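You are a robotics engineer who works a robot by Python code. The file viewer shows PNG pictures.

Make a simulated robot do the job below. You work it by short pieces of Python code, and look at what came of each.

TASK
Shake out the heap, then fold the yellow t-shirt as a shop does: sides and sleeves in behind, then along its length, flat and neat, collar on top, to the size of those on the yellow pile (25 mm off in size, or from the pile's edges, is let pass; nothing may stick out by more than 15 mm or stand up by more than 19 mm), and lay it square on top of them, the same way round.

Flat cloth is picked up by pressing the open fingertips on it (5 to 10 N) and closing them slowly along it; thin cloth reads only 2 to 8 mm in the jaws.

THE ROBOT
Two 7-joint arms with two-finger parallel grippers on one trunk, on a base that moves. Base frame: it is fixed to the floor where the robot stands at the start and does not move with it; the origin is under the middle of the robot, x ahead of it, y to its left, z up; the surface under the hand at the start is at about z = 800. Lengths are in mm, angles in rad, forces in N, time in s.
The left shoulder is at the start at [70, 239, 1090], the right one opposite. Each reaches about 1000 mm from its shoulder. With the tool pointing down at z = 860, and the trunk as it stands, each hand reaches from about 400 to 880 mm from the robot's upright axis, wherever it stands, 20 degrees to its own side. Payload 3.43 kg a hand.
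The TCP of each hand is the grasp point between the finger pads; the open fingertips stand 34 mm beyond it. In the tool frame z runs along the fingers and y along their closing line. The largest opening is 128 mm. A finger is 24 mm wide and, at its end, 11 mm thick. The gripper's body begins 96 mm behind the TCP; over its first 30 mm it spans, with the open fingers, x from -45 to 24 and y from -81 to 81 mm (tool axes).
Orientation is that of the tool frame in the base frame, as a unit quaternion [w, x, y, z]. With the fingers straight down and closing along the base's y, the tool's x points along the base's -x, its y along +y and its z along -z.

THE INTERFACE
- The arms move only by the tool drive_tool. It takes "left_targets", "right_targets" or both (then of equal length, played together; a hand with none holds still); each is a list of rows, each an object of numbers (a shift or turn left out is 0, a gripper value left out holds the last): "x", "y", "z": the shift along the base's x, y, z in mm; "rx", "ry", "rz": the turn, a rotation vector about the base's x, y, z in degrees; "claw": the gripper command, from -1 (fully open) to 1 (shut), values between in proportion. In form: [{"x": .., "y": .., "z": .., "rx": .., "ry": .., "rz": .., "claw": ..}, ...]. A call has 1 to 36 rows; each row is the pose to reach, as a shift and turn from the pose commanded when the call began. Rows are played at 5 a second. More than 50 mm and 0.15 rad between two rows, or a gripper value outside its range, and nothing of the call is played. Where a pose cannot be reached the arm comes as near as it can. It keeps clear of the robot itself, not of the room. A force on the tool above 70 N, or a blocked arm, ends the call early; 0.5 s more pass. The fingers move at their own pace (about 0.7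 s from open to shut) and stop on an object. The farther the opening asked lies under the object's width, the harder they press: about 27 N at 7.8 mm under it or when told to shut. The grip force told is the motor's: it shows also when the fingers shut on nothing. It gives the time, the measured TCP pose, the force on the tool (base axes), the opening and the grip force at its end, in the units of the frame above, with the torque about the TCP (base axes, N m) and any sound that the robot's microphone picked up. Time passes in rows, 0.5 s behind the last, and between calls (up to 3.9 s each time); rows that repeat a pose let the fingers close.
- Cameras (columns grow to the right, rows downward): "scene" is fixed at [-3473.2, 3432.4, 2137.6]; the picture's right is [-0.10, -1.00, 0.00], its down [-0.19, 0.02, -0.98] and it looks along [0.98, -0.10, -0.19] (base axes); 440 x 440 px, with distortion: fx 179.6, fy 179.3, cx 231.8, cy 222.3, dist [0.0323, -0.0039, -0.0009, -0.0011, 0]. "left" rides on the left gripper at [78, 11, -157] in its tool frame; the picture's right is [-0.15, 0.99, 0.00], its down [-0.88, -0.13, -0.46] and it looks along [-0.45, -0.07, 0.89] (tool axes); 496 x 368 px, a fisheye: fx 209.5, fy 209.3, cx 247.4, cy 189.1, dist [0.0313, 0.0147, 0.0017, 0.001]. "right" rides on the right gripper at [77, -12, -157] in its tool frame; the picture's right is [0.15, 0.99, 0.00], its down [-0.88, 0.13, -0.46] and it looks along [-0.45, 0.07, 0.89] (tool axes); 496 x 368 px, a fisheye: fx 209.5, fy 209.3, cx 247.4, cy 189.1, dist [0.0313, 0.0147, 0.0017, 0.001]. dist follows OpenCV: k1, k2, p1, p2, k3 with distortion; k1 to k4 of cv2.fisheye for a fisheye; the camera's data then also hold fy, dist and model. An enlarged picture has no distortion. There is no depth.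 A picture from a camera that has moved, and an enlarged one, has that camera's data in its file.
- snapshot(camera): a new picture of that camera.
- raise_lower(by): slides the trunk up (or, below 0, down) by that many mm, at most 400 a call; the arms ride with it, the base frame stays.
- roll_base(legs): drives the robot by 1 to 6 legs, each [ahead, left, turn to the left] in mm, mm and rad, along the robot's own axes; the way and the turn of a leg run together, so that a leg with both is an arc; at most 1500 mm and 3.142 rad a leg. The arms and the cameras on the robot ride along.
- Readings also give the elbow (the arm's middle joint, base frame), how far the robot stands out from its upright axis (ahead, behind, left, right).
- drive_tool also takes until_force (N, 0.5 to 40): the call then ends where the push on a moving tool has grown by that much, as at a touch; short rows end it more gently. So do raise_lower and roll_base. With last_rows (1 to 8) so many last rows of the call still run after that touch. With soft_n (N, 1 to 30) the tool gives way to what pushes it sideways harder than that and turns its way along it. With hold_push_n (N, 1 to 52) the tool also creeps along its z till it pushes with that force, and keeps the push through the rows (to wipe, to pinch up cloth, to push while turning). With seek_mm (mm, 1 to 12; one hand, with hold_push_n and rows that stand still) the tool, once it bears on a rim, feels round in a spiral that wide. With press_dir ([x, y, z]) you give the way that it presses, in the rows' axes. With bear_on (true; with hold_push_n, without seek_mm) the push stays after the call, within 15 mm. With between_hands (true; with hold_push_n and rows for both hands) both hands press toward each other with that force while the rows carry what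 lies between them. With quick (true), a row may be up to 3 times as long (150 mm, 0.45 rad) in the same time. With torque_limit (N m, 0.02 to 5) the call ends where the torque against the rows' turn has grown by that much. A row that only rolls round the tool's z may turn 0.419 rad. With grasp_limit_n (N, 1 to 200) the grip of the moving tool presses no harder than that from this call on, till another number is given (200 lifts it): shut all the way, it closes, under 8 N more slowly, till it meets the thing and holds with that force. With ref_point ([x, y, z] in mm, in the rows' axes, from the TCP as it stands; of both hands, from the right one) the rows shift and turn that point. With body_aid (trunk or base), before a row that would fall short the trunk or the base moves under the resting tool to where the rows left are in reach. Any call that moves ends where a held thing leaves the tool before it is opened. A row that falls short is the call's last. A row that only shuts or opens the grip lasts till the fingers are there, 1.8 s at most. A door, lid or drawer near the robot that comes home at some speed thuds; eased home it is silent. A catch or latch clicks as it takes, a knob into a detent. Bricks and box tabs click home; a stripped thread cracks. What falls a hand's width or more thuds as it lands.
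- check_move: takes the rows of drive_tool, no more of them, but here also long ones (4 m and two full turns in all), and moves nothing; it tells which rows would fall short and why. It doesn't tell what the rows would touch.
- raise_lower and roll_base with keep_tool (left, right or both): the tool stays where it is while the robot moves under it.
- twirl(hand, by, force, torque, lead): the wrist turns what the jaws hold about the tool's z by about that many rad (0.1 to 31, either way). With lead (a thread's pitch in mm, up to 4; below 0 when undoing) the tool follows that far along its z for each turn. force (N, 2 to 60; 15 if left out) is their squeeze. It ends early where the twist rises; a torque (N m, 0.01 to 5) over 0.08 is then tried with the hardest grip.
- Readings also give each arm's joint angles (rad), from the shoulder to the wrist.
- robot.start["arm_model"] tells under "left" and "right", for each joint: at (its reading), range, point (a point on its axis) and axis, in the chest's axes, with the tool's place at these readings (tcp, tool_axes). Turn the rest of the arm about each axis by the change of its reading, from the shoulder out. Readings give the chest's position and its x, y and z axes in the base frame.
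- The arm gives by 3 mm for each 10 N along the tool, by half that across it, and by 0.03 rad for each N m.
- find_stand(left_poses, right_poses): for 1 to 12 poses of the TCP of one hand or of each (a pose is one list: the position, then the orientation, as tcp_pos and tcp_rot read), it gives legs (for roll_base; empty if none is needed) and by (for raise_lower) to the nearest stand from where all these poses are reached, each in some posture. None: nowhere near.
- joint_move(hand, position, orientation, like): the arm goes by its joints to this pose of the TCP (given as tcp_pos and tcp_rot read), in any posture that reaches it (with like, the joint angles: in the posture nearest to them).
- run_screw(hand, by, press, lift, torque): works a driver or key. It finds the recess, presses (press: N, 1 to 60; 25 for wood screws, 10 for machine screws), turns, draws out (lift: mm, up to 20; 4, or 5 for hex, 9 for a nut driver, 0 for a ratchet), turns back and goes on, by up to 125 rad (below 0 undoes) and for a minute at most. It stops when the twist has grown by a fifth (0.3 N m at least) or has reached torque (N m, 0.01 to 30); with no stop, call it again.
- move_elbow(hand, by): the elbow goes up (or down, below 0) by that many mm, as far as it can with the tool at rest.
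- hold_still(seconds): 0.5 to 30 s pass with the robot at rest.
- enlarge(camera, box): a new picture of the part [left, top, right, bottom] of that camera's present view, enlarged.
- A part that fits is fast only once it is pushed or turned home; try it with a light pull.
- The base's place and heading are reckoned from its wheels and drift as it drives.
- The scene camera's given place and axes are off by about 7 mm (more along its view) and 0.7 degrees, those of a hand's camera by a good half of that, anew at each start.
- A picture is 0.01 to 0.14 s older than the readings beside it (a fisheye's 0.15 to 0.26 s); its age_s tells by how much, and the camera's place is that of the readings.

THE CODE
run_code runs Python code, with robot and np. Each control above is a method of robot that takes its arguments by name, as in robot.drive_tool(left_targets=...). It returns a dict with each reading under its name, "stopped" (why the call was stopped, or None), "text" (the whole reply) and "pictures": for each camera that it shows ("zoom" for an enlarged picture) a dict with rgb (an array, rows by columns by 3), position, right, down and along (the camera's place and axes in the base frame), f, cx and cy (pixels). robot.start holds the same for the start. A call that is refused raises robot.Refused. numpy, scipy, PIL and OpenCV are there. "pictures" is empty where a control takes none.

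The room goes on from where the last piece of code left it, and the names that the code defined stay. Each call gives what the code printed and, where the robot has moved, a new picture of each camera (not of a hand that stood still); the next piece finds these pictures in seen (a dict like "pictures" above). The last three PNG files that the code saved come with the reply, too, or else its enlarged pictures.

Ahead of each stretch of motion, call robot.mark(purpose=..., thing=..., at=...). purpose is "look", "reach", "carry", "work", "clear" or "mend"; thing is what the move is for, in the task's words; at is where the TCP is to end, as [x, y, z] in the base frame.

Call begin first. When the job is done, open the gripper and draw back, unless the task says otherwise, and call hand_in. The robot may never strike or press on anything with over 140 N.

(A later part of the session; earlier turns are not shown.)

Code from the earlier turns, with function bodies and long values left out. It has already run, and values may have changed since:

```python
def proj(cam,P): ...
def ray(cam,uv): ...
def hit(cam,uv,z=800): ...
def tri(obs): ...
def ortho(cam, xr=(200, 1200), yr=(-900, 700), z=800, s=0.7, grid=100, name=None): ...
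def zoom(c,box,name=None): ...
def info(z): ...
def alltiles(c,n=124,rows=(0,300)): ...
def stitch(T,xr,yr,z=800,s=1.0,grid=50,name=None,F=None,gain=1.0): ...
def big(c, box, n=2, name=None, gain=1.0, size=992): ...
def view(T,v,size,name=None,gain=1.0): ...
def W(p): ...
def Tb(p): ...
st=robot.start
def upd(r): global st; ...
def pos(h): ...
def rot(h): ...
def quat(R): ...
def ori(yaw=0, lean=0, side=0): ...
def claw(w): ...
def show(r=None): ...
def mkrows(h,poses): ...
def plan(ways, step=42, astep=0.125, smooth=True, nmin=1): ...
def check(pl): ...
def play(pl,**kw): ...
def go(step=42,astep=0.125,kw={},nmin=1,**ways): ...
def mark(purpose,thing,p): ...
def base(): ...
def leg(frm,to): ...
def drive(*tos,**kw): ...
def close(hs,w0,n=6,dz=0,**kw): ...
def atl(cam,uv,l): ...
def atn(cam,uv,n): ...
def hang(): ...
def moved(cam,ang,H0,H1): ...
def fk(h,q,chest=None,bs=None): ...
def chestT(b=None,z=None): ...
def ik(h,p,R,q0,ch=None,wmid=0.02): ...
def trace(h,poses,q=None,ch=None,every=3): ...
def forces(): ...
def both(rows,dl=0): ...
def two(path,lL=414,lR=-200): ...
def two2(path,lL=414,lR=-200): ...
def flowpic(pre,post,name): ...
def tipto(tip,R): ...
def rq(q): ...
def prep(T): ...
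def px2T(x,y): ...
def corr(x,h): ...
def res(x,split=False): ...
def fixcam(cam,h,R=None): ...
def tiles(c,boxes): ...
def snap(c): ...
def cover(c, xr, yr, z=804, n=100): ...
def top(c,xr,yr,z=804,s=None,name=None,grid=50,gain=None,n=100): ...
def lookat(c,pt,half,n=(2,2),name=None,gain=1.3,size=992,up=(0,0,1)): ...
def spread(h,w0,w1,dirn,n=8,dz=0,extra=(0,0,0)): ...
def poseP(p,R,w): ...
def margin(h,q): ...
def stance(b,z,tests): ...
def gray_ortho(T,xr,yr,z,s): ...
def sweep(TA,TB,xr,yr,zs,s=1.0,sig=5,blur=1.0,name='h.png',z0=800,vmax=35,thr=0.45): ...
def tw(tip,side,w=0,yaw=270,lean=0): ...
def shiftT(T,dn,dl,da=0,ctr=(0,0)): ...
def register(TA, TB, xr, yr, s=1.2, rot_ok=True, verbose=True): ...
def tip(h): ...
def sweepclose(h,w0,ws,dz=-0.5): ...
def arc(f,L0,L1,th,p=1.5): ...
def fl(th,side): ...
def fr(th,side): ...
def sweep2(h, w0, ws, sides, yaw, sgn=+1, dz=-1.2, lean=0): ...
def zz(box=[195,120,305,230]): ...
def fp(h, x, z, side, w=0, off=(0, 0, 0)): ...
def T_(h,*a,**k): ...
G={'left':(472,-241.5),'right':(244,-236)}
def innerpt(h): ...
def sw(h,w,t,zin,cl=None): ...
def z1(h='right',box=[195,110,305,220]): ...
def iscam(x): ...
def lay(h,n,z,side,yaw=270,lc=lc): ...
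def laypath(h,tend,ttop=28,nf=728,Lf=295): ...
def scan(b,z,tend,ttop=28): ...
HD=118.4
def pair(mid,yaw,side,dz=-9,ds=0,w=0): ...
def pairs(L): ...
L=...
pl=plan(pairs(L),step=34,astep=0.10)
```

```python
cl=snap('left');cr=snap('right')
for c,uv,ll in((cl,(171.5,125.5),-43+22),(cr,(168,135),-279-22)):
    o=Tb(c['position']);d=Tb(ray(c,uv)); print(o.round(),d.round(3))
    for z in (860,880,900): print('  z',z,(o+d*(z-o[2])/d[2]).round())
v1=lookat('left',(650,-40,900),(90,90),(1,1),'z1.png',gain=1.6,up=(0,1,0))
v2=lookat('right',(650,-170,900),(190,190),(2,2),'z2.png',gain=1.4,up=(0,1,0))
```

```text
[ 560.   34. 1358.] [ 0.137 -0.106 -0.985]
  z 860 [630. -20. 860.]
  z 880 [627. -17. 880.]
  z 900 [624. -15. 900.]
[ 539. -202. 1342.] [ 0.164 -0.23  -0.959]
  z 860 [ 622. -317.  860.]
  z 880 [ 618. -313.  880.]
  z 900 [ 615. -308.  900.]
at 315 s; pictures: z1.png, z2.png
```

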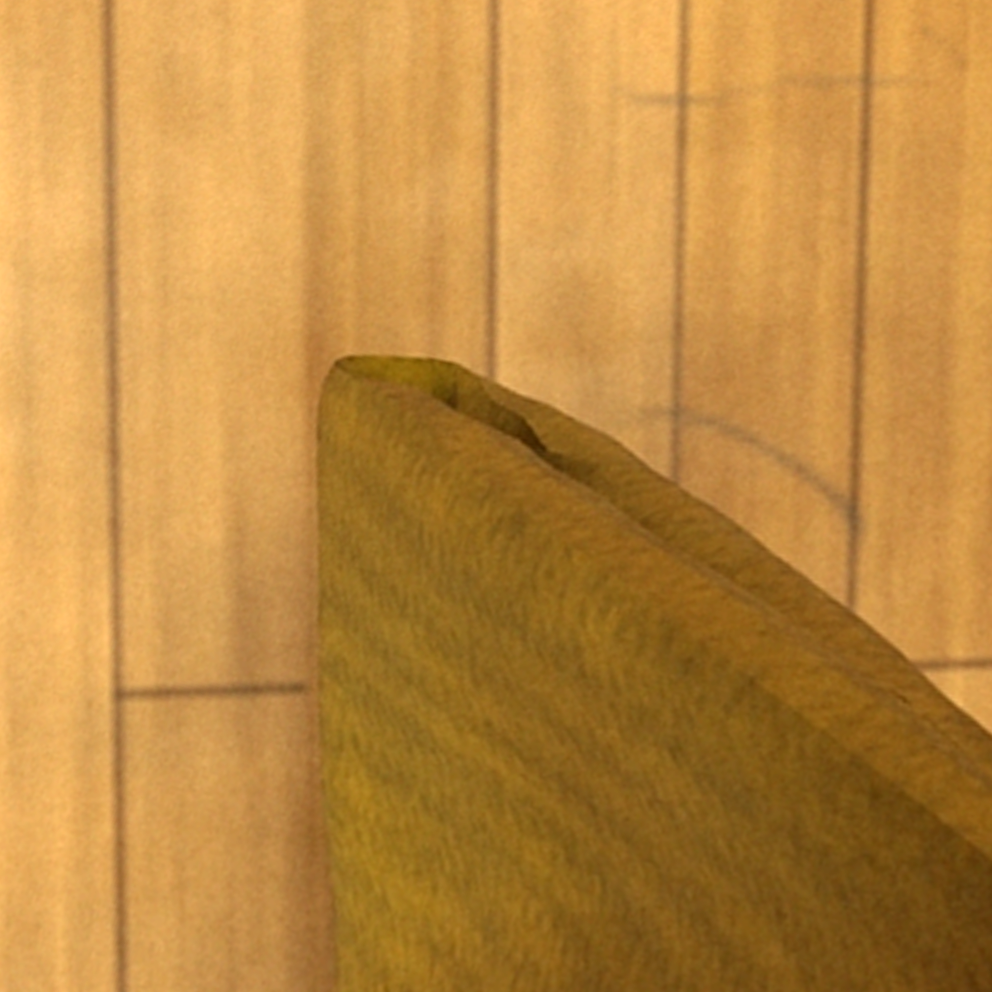

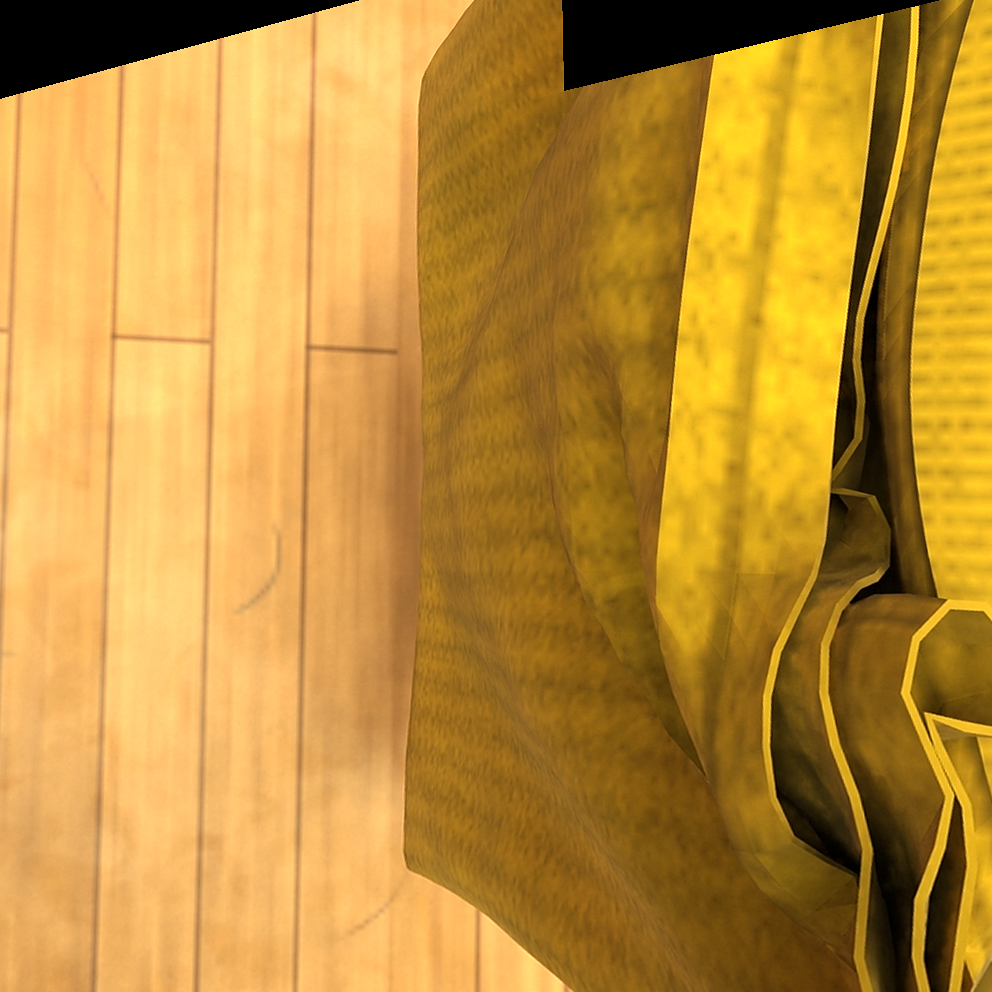

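```python
mark('carry','folded yellow t-shirt',(555,-735,1220))
drive((-185,-778,0)); show()
TLp=top('left',(320,800),(-930,-520),z=855,grid=50); TRp=top('right',(320,800),(-930,-520),z=855,grid=50)
```

```text
base T [-1.84605e+02 -7.74967e+02  5.00000e-03]
t 318.6 stopped None base [-394.7, -692.0, -0.279] chest [-388.9, -694.4, 1249.1]
  left T [ 553.9 -609.3 1223.5] F [-0.2, -0.2, 0.0] w 6.9 g 12.8 q [1.988, 0.559, -1.717, 1.618, -1.67, 1.363, 2.634] elb [ 233. -336. 1399.]
  right T [ 550.5 -845.7 1214.9] F [0.5, -0.9, 0.1] w 8.3 g 10.5 q [1.902, 0.387, -1.604, 1.571, -1.758, 1.47, -0.36] elb [  274. -1146.  1382.]
at 319 s; pictures: scene, right, left, l.png, r.png
```

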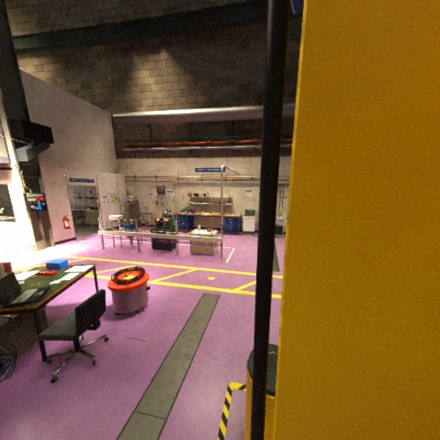

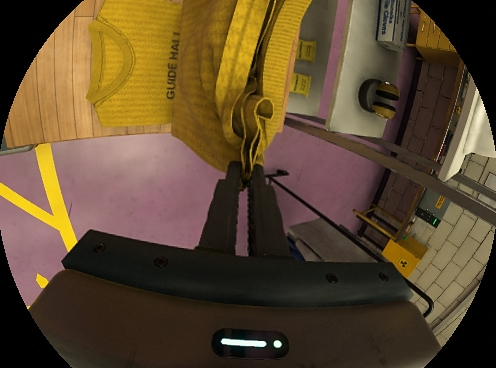

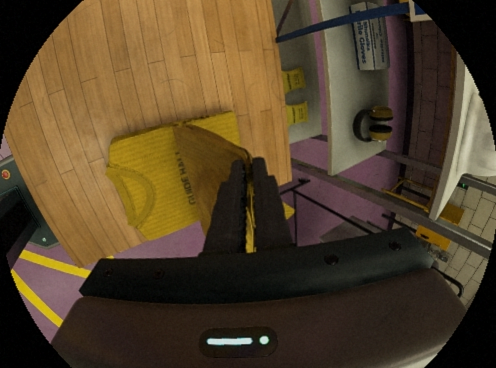

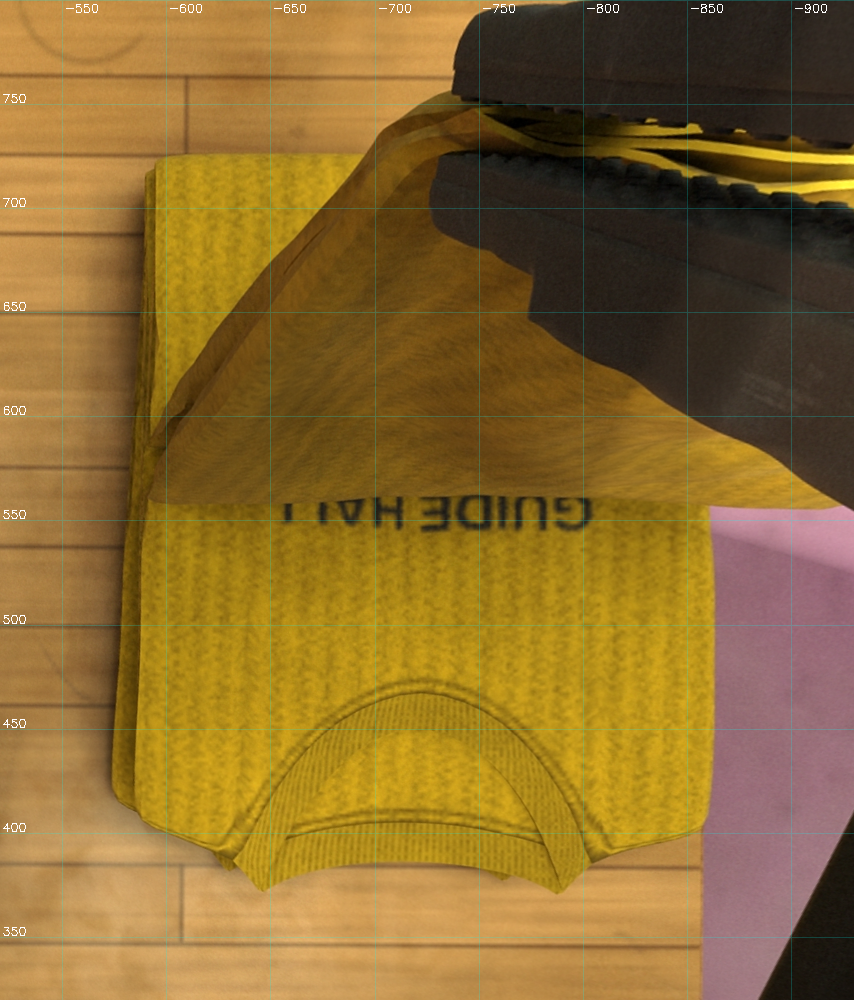

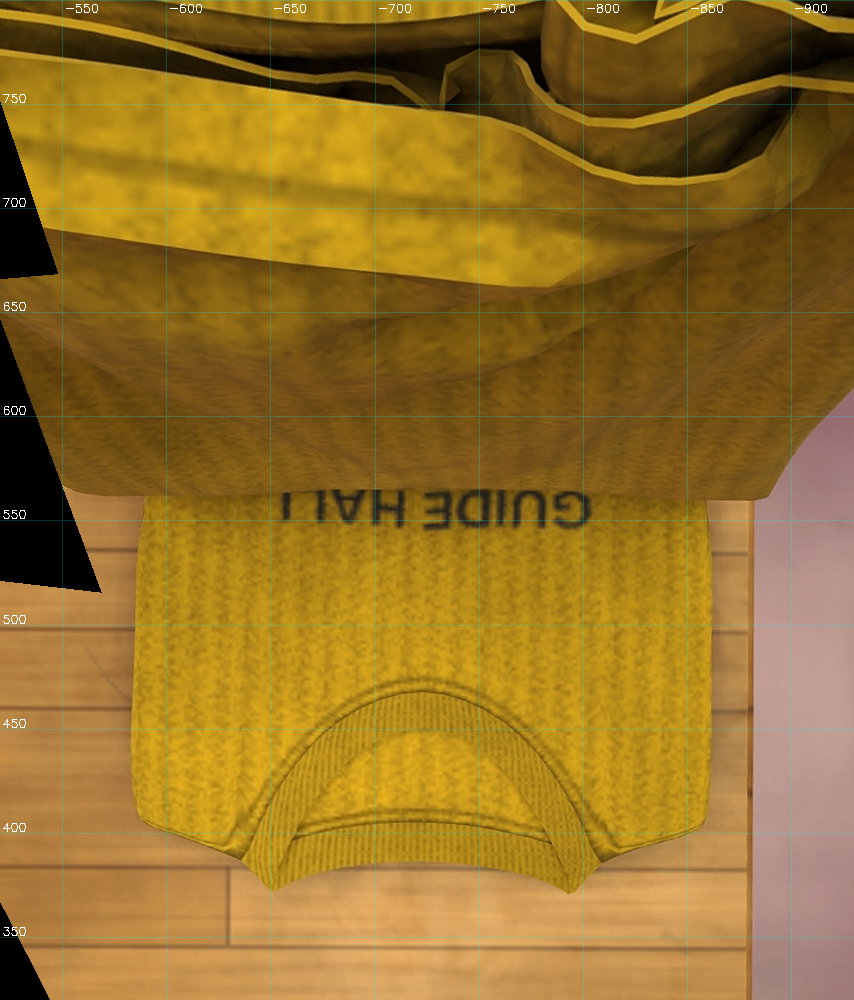

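```python
mark('carry','folded yellow t-shirt',(715,-728,1190))
upd(robot.raise_lower(by=-150,keep_tool='both')); show()
def arcL(th,nf=717.,zc=870.,Lr=281.,p=1.6,t0=35,t1=52):
    t=np.radians(th);k=1/(np.cos(t)**p+np.sin(t)**p)**(1/p)
    return ((nf-Lr*k*np.cos(t),-728+5*np.cos(t)*k,zc+Lr*k*np.sin(t)),269,t1+(t0-t1)*th/90,-9*np.sin(t),-9*np.cos(t))
L1=[((660,-728,1188),269,33,-9,0),((734,-728,1172),269,35,-9,0)]
L2=[((733,-728,1150),269,35,-9,0)]+[arcL(a) for a in (84,75,60,45,30,15,6,0)]
for a in L2: print(np.round(a[0]),round(a[2]))
pl=plan(pairs(L1+L2),step=30); r=check(pl)
for h in pl: trace(h,pl[h],every=6)
```

```text
t 321.7 stopped None base [-394.9, -692.2, -0.279] chest [-390.4, -695.3, 1099.4]
  left T [ 553.8 -610.5 1224.2] F [0.0, -0.2, -0.5] w 6.9 g 12.8 q [2.154, 0.464, -1.634, 1.34, -1.508, 1.538, 2.433] elb [ 216. -373. 1317.]
  right T [ 550.1 -846.6 1215.9] F [1.1, -0.7, -0.4] w 8.3 g 10.4 q [2.08, 0.304, -1.517, 1.3, -1.606, 1.618, -0.56] elb [  251. -1111.  1306.]
[ 733 -728 1150] 35
[ 688. -727. 1146.] 36
[ 647. -727. 1132.] 38
[ 586. -726. 1096.] 41
[ 535. -725. 1052.] 44
[ 491. -724. 1001.] 46
[ 455. -723.  940.] 49
[ 441. -723.  899.] 51
[ 436. -723.  870.] 52
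23 rows: every row is in reach
left 0 [ 568. -610. 1224.] [ 2.15  0.44 -1.67  1.27 -1.5   1.5   2.39] 0.0 0.0
left 6 [ 713. -609. 1182.] [ 1.98  0.17 -1.68  0.62 -1.56  1.32  2.01] 0.0 0.0
left 12 [ 554. -607. 1117.] [ 1.97  0.61 -1.62  1.72 -1.87  1.37  2.7 ] 0.0 0.0
left 18 [ 441. -605.  986.] [ 1.37  0.7  -1.17  2.28 -2.37  1.74  2.89] 0.0 0.0
left 22 [ 407. -604.  891.] [ 0.97  0.68 -1.06  2.4  -2.76  1.78  2.8 ] 0.0 0.0
right 0 [ 565. -847. 1215.] [ 2.1   0.28 -1.58  1.23 -1.58  1.56 -0.6 ] 0.0 0.0
right 6 [ 709. -846. 1173.] [ 1.96  0.01 -1.66  0.53 -1.62  1.34 -1.01] 0.0 0.0
right 12 [ 555. -844. 1110.] [ 2.03  0.39 -1.74  1.64 -1.84  1.35 -0.25] 0.0 0.0
right 18 [ 445. -842.  983.] [ 1.94  0.43 -1.88  2.17 -2.21  1.45  0.3 ] 0.0 0.0
right 22 [ 412. -841.  891.] [ 1.8   0.36 -2.04  2.28 -2.49  1.55  0.55] 0.0 0.0
at 322 s; pictures: scene
```

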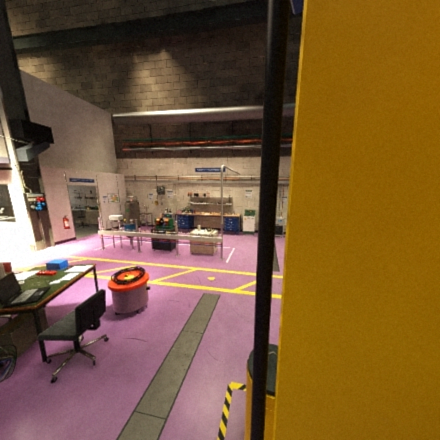

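```python
L1=[((660,-728,1186),269,33,-9,0),((715,-728,1172),269,35,-9,0),((733,-728,1158),269,35,-9,0)]
play(plan(pairs(L1),step=22)); show()
TLq=top('left',(500,800),(-930,-520),z=855,grid=50); TRq=top('right',(500,800),(-930,-520),z=855,grid=50)
```

```text
t 325.3 stopped None base [-394.9, -692.2, -0.279] chest [-389.6, -695.7, 1099.3]
  left T [ 716.5 -609.4 1190.2] F [-0.5, -0.4, -0.8] w 6.9 g 12.9 q [1.984, 0.164, -1.634, 0.593, -1.59, 1.346, 1.99] elb [ 277. -497. 1270.]
  right T [ 711.2 -846.2 1179.9] F [1.3, -0.8, 0.4] w 8.3 g 10.8 q [1.955, 0.007, -1.559, 0.529, -1.714, 1.382, -1.018] elb [ 284. -984. 1261.]
at 326 s; pictures: scene, right, left, l.png, r.png
```

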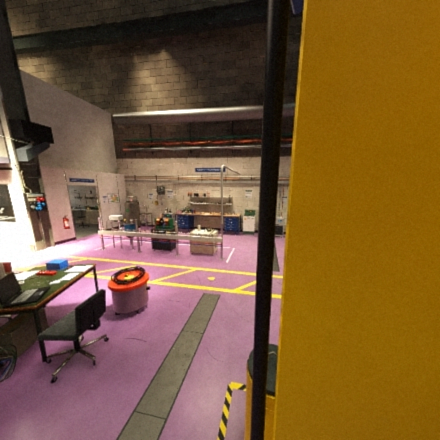

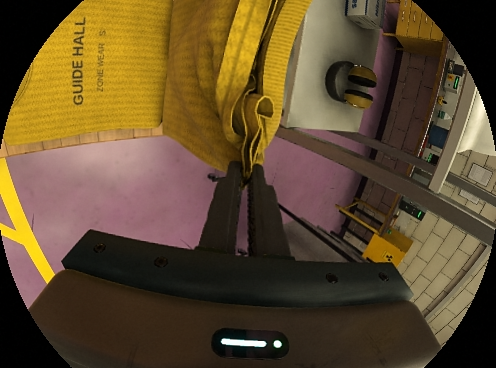

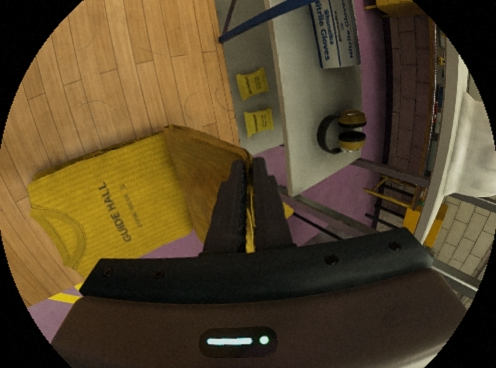

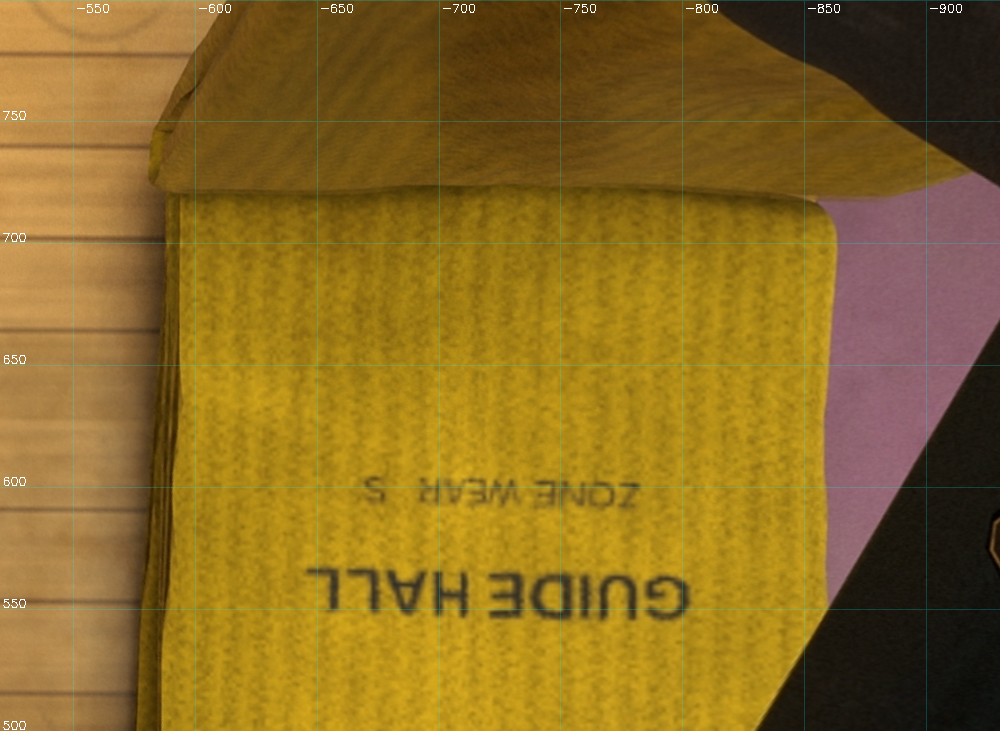

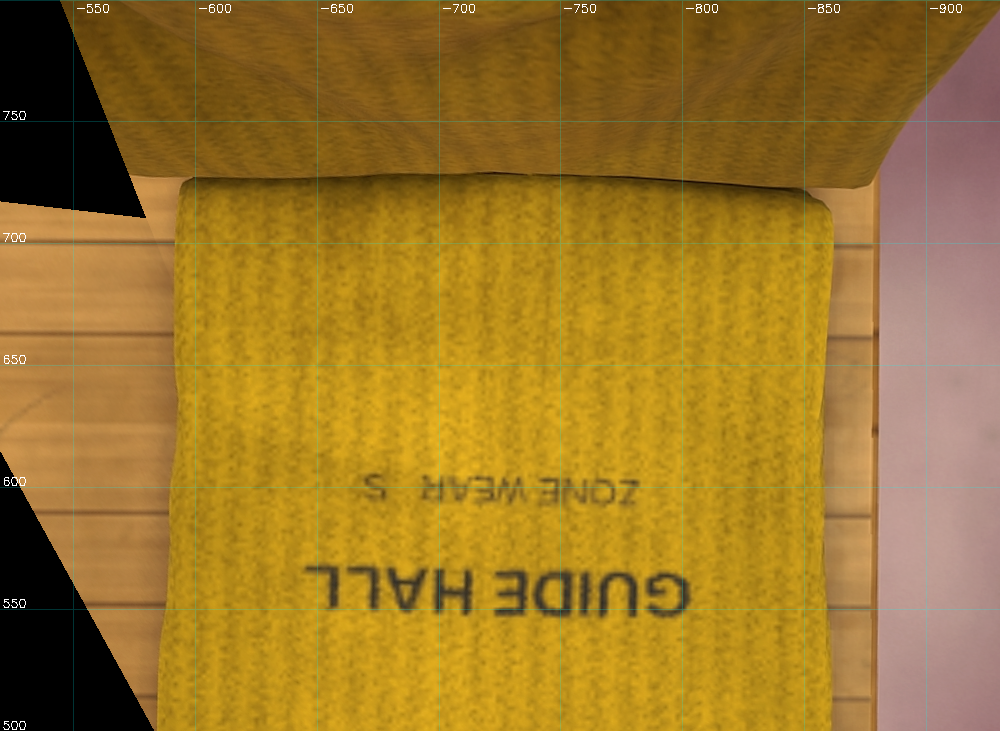

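```python
mark('carry','folded yellow t-shirt onto the yellow pile',(410,-723,891))
def arcL(th,nf=716.,zc=868.,Lr=278.,p=1.6,t0=35,t1=52):
    t=np.radians(th);k=1/(np.cos(t)**p+np.sin(t)**p)**(1/p)
    return ((nf-Lr*k*np.cos(t),-728+5*np.cos(t)*k,zc+Lr*k*np.sin(t)),269,t1+(t0-t1)*th/90,-9*np.sin(t),-9*np.cos(t))
L2=[((728,-728,1144),269,35,-9,0)]+[arcL(a) for a in (84,75,60,45,35)]
play(plan(pairs(L2),step=20)); show()
TLq=top('left',(500,800),(-930,-520),z=865,grid=50)
v=lookat('left',(680,-600,865),(110,110),(2,2),'z1.png',gain=1.5,up=(0,1,0))
```

```text
t 330.6 stopped None base [-394.9, -692.2, -0.279] chest [-390.8, -695.1, 1098.7]
  left T [ 478.8 -605.6 1041.7] F [-0.1, -0.4, -0.1] w 6.9 g 12.5 q [1.913, 0.714, -1.681, 2.114, -2.084, 1.401, 3.018] elb [ 209. -280. 1211.]
  right T [ 483.7 -842.1 1036.3] F [1.6, -1.1, 0.6] w 8.3 g 10.2 q [1.909, 0.457, -1.688, 2.009, -2.075, 1.48, 0.051] elb [  264. -1175.  1228.]
at 331 s; pictures: scene, right, left, l.png, z1.png
```

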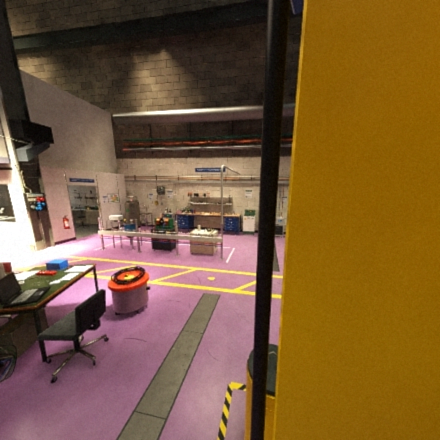

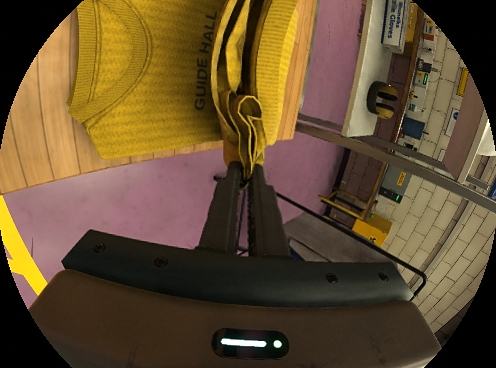

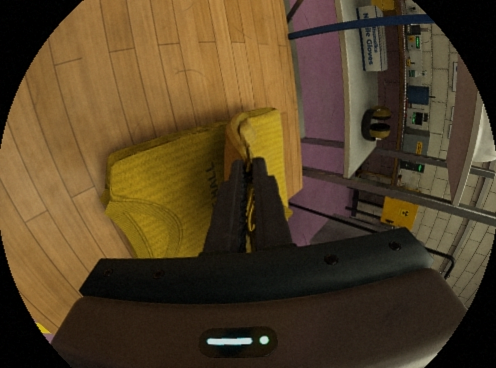

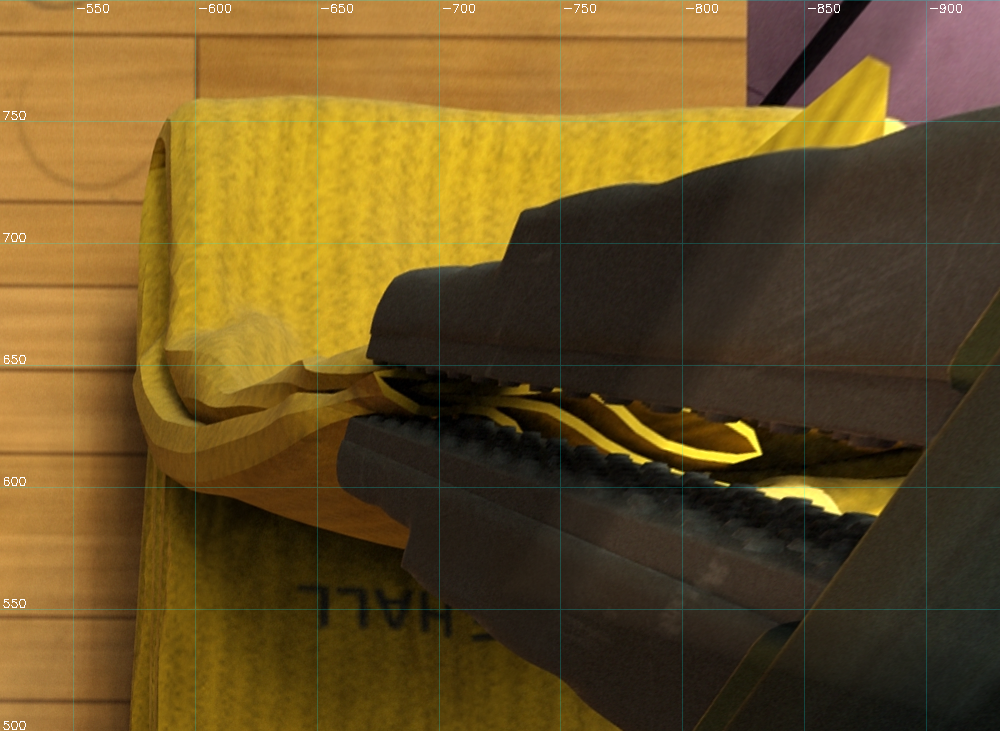

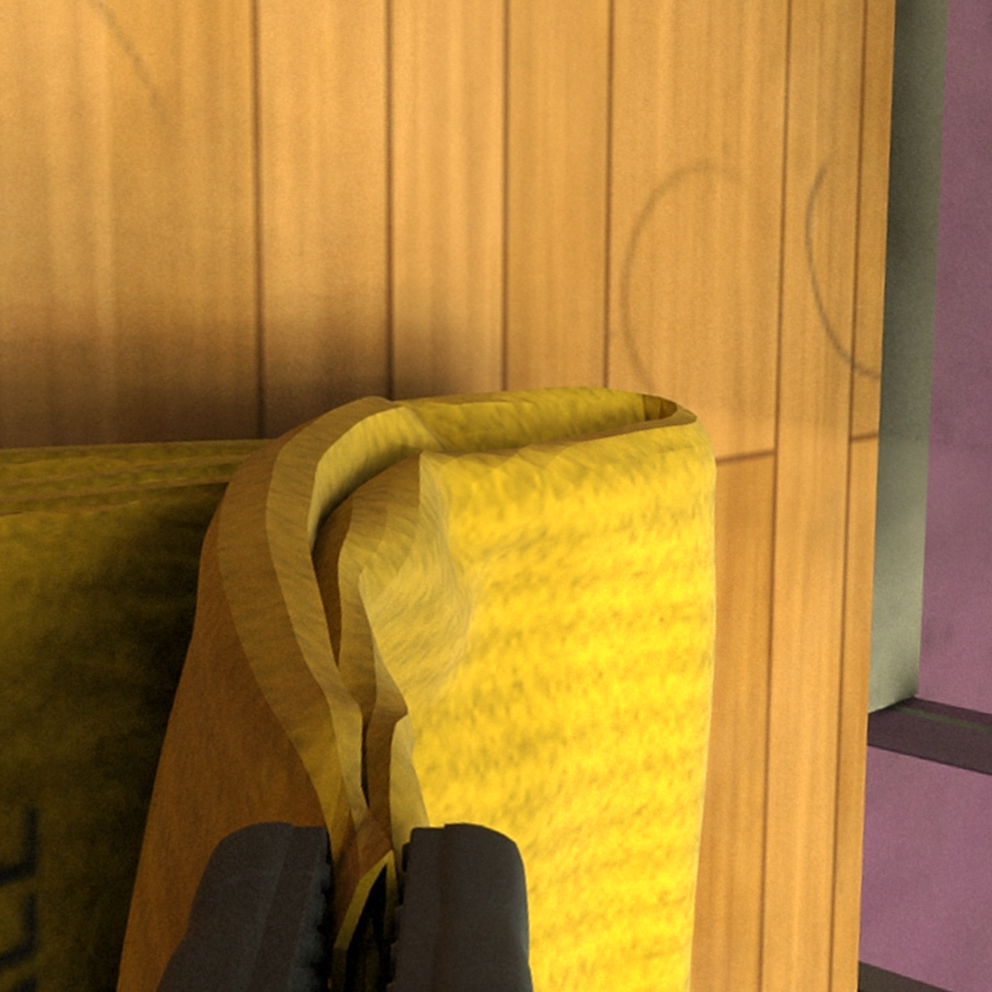

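```python
L3=[arcL(a,t1=54) for a in (25,15,6,0)]
pl=plan(pairs(L3),step=18); r=check(pl)
if 'every row' in r['text']:
    play(pl); show(); print(tip('left').round(1),tip('right').round(1))
    zz([150,50,350,250])
    v=lookat('right',(470,-740,870),(150,150),(3,3),'z1.png',gain=1.2)
    v=lookat('left',(560,-600,870),(130,130),(3,3),'z2.png',gain=1.4)
```

```text
11 rows: every row is in reach
t 333.7 stopped None base [-394.9, -692.2, -0.279] chest [-391.7, -694.9, 1099.4]
  left T [ 407.4 -603.5  888.9] F [0.9, -0.8, 4.0] w 6.9 g 12.8 q [1.178, 0.752, -1.356, 2.421, -2.766, 1.689, 3.012] elb [ 195. -266.  978.]
  right T [ 413.4 -841.   889.4] F [1.1, -2.4, 4.5] w 8.5 g 11.1 q [1.669, 0.396, -1.916, 2.295, -2.588, 1.679, 0.442] elb [  293. -1152.  1129.]
[ 435.  -604.   869.1] [ 441.  -841.5  869.7]
at 334 s; pictures: scene, right, left, z.png, z1.png, z2.png
```

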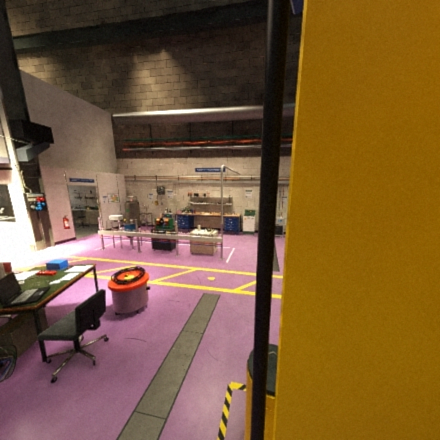

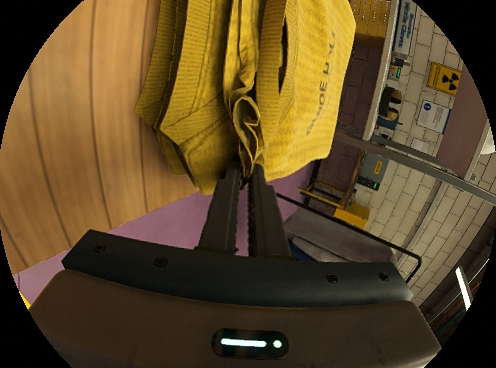

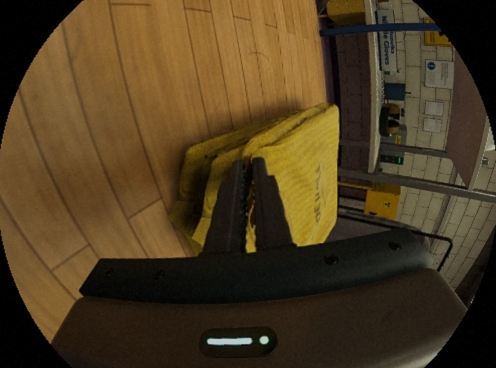

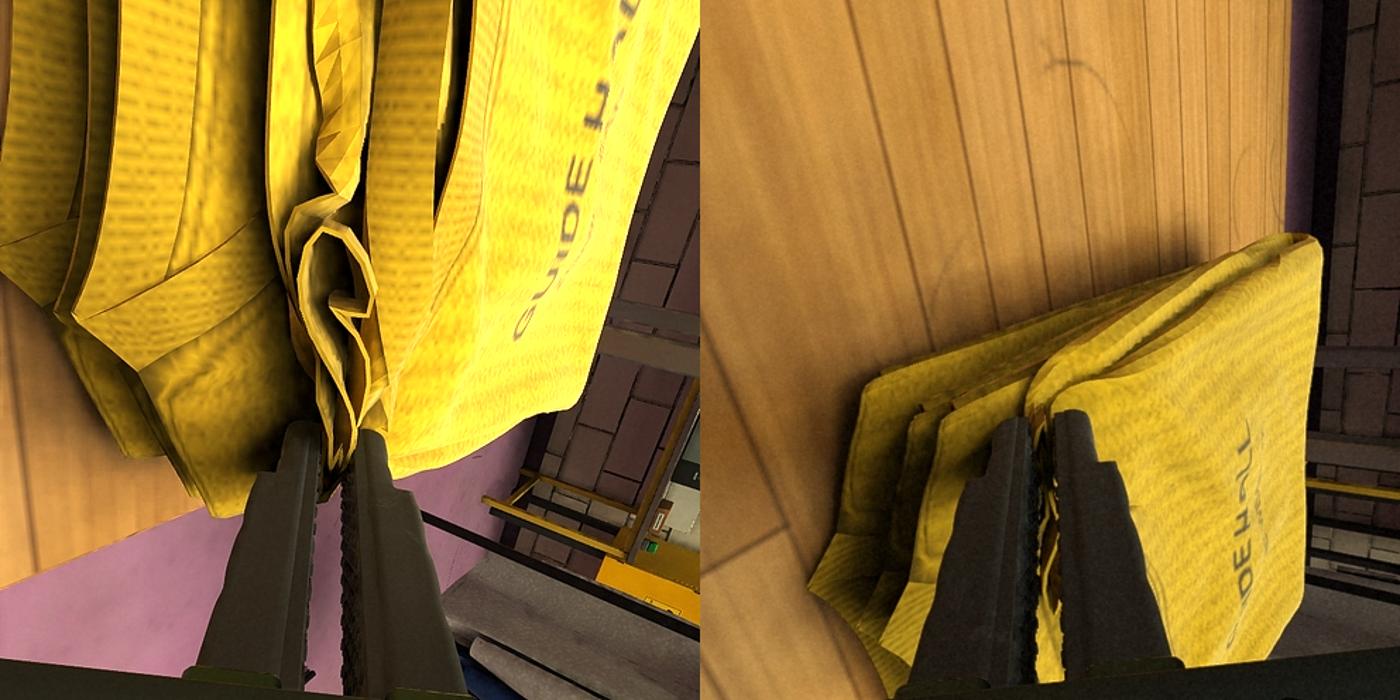

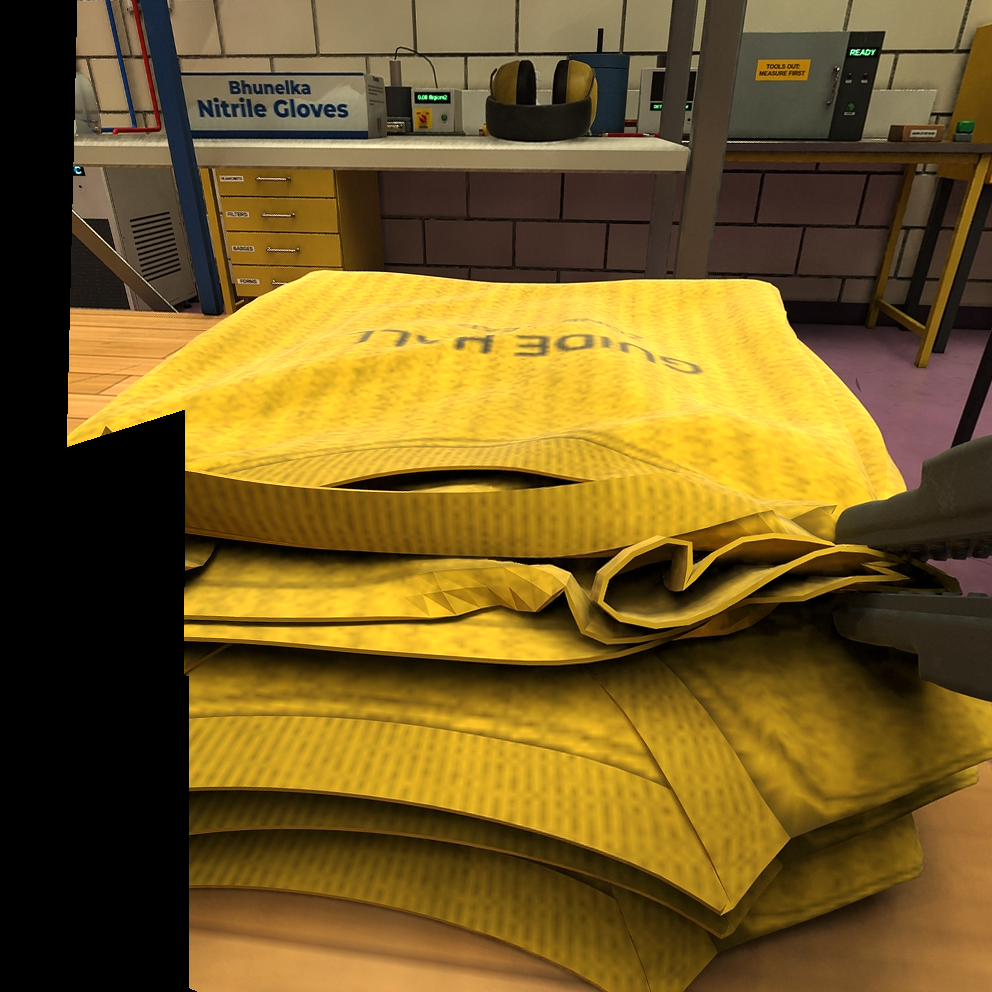

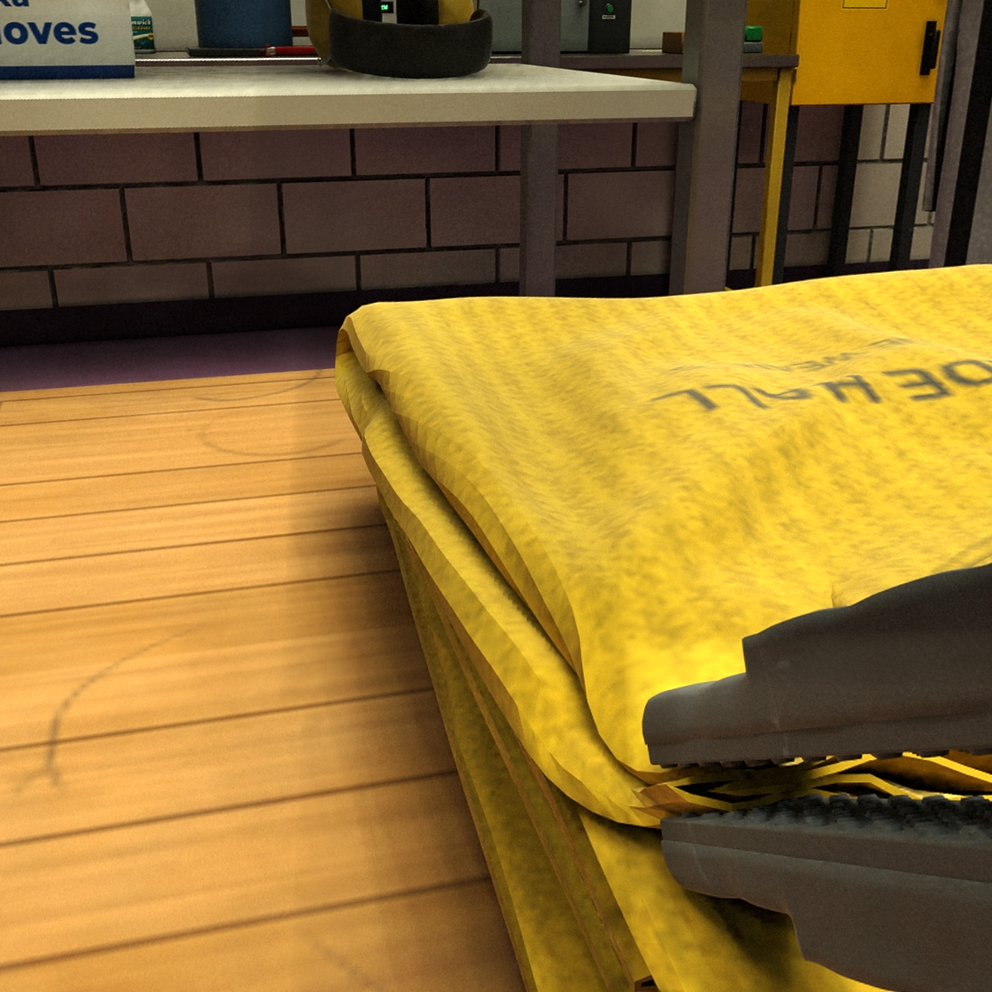

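```python
mark('clear','folded yellow t-shirt',(330,-723,960))
R54=ori(269,0,54); yv=Tb(R54.apply([0,1,0])); print(yv.round(2))
up_=yv*np.sign(yv[2])
T0={h:tip(h)+(-5,0,3) for h in G}
pl={h:[poseP(*tw(T0[h]+(2.5,0,-0.5),54,0,269)),poseP(*tw(T0[h],54,0,269))]+[poseP(*tw(T0[h]+up_*(w-8)/2,54,w,269)) for w in (14,22,30,30)] for h in G}
play(pl); show()
zz([150,50,350,250])
v=lookat('right',(440,-770,880),(100,100),(2,2),'z1.png',gain=1.1)
```

```text
[ 0.59 -0.01  0.81]
t 335.1 stopped None base [-394.9, -692.1, -0.279] chest [-391.3, -694.9, 1099.4]
  left T [ 409.  -603.6  899.9] F [-0.3, 0.1, 0.4] w 30.4 g 0.0 q [1.166, 0.742, -1.29, 2.421, -2.723, 1.714, 2.978] elb [ 195. -269.  975.]
  right T [ 414.6 -840.7  900.5] F [0.8, -1.9, 1.0] w 30.1 g 0.3 q [1.689, 0.403, -1.894, 2.295, -2.546, 1.672, 0.424] elb [  291. -1154.  1137.]
at 336 s; pictures: scene, right, left, z.png, z1.png
```

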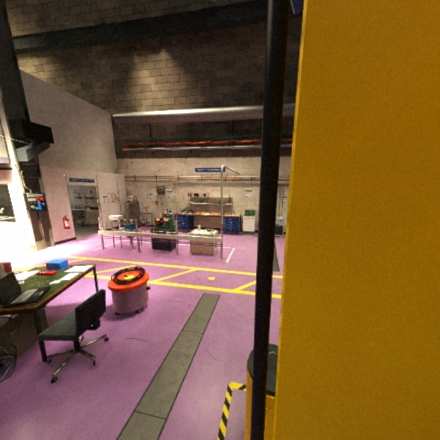

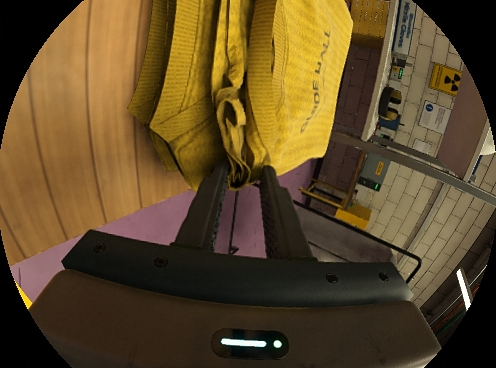

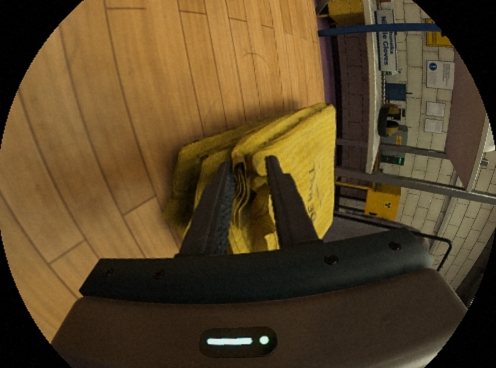

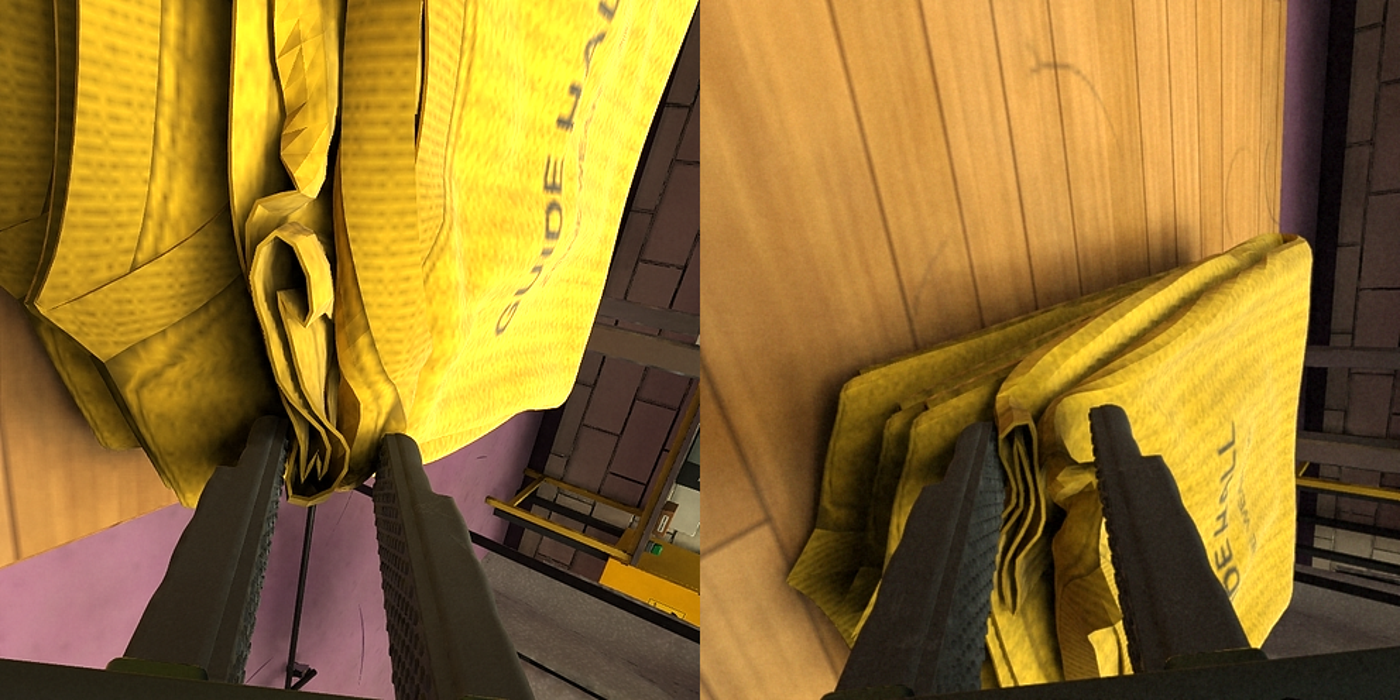

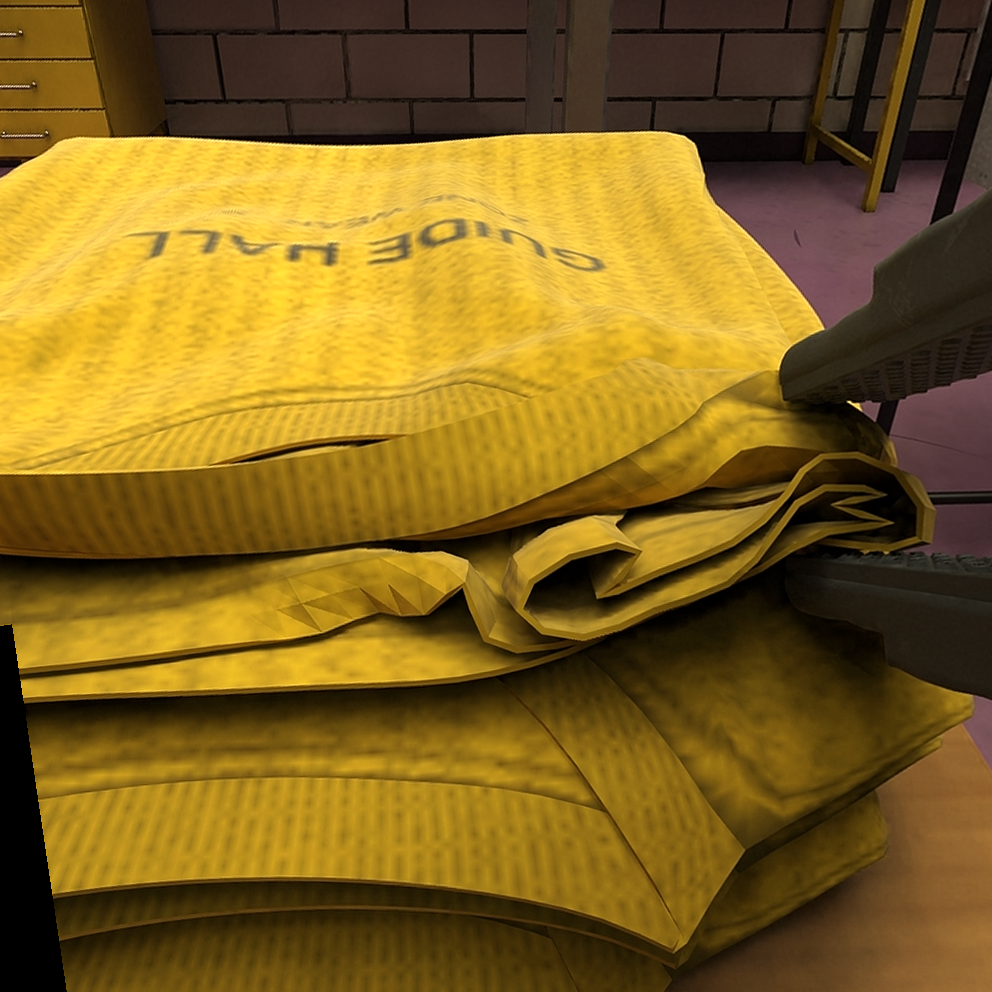

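```python
T1_={h:tip(h) for h in G}
seq=[((-20,0,0),52),((-45,0,0),47),((-66,0,6),40)]
ways={h:[tw(T1_[h]+d,s,30,269) for d,s in seq] for h in G}
pl1=plan(ways,step=13,smooth=False)
for h in G: ways[h]+= [tw(T1_[h]+(-82,0,70),27,30,269),tw((340,T1_[h][1],1110),8,30,269)]
pl=plan(ways,step=30); r=check(pl)
if 'every row' in r['text']:
    mark('clear','folded yellow t-shirt',(335,-723,1143))
    play(pl1)
    play(plan({h:ways[h][3:] for h in G},step=40)); show()
    TLf=top('left',(330,790),(-920,-530),z=875,grid=50,n=80); TRf=top('right',(330,790),(-920,-530),z=875,grid=50,n=80)
```

```text
12 rows: every row is in reach
t 339.6 stopped None base [-394.9, -692.2, -0.279] chest [-391.1, -695.0, 1099.4]
  left T [ 341.8 -602.6  985.8] F [-0.3, -0.2, 0.0] w 30.4 g 0.1 q [1.37, 0.646, -0.974, 2.344, -1.864, 2.014, 3.019] elb [ 238. -299. 1046.]
  right T [ 343.3 -841.3 1005.5] F [0.6, -0.8, 0.4] w 30.1 g 0.0 q [1.887, 0.464, -1.55, 2.189, -1.66, 1.613, 0.171] elb [  265. -1177.  1224.]
at 340 s; pictures: scene, right, left, l.png, r.png
```

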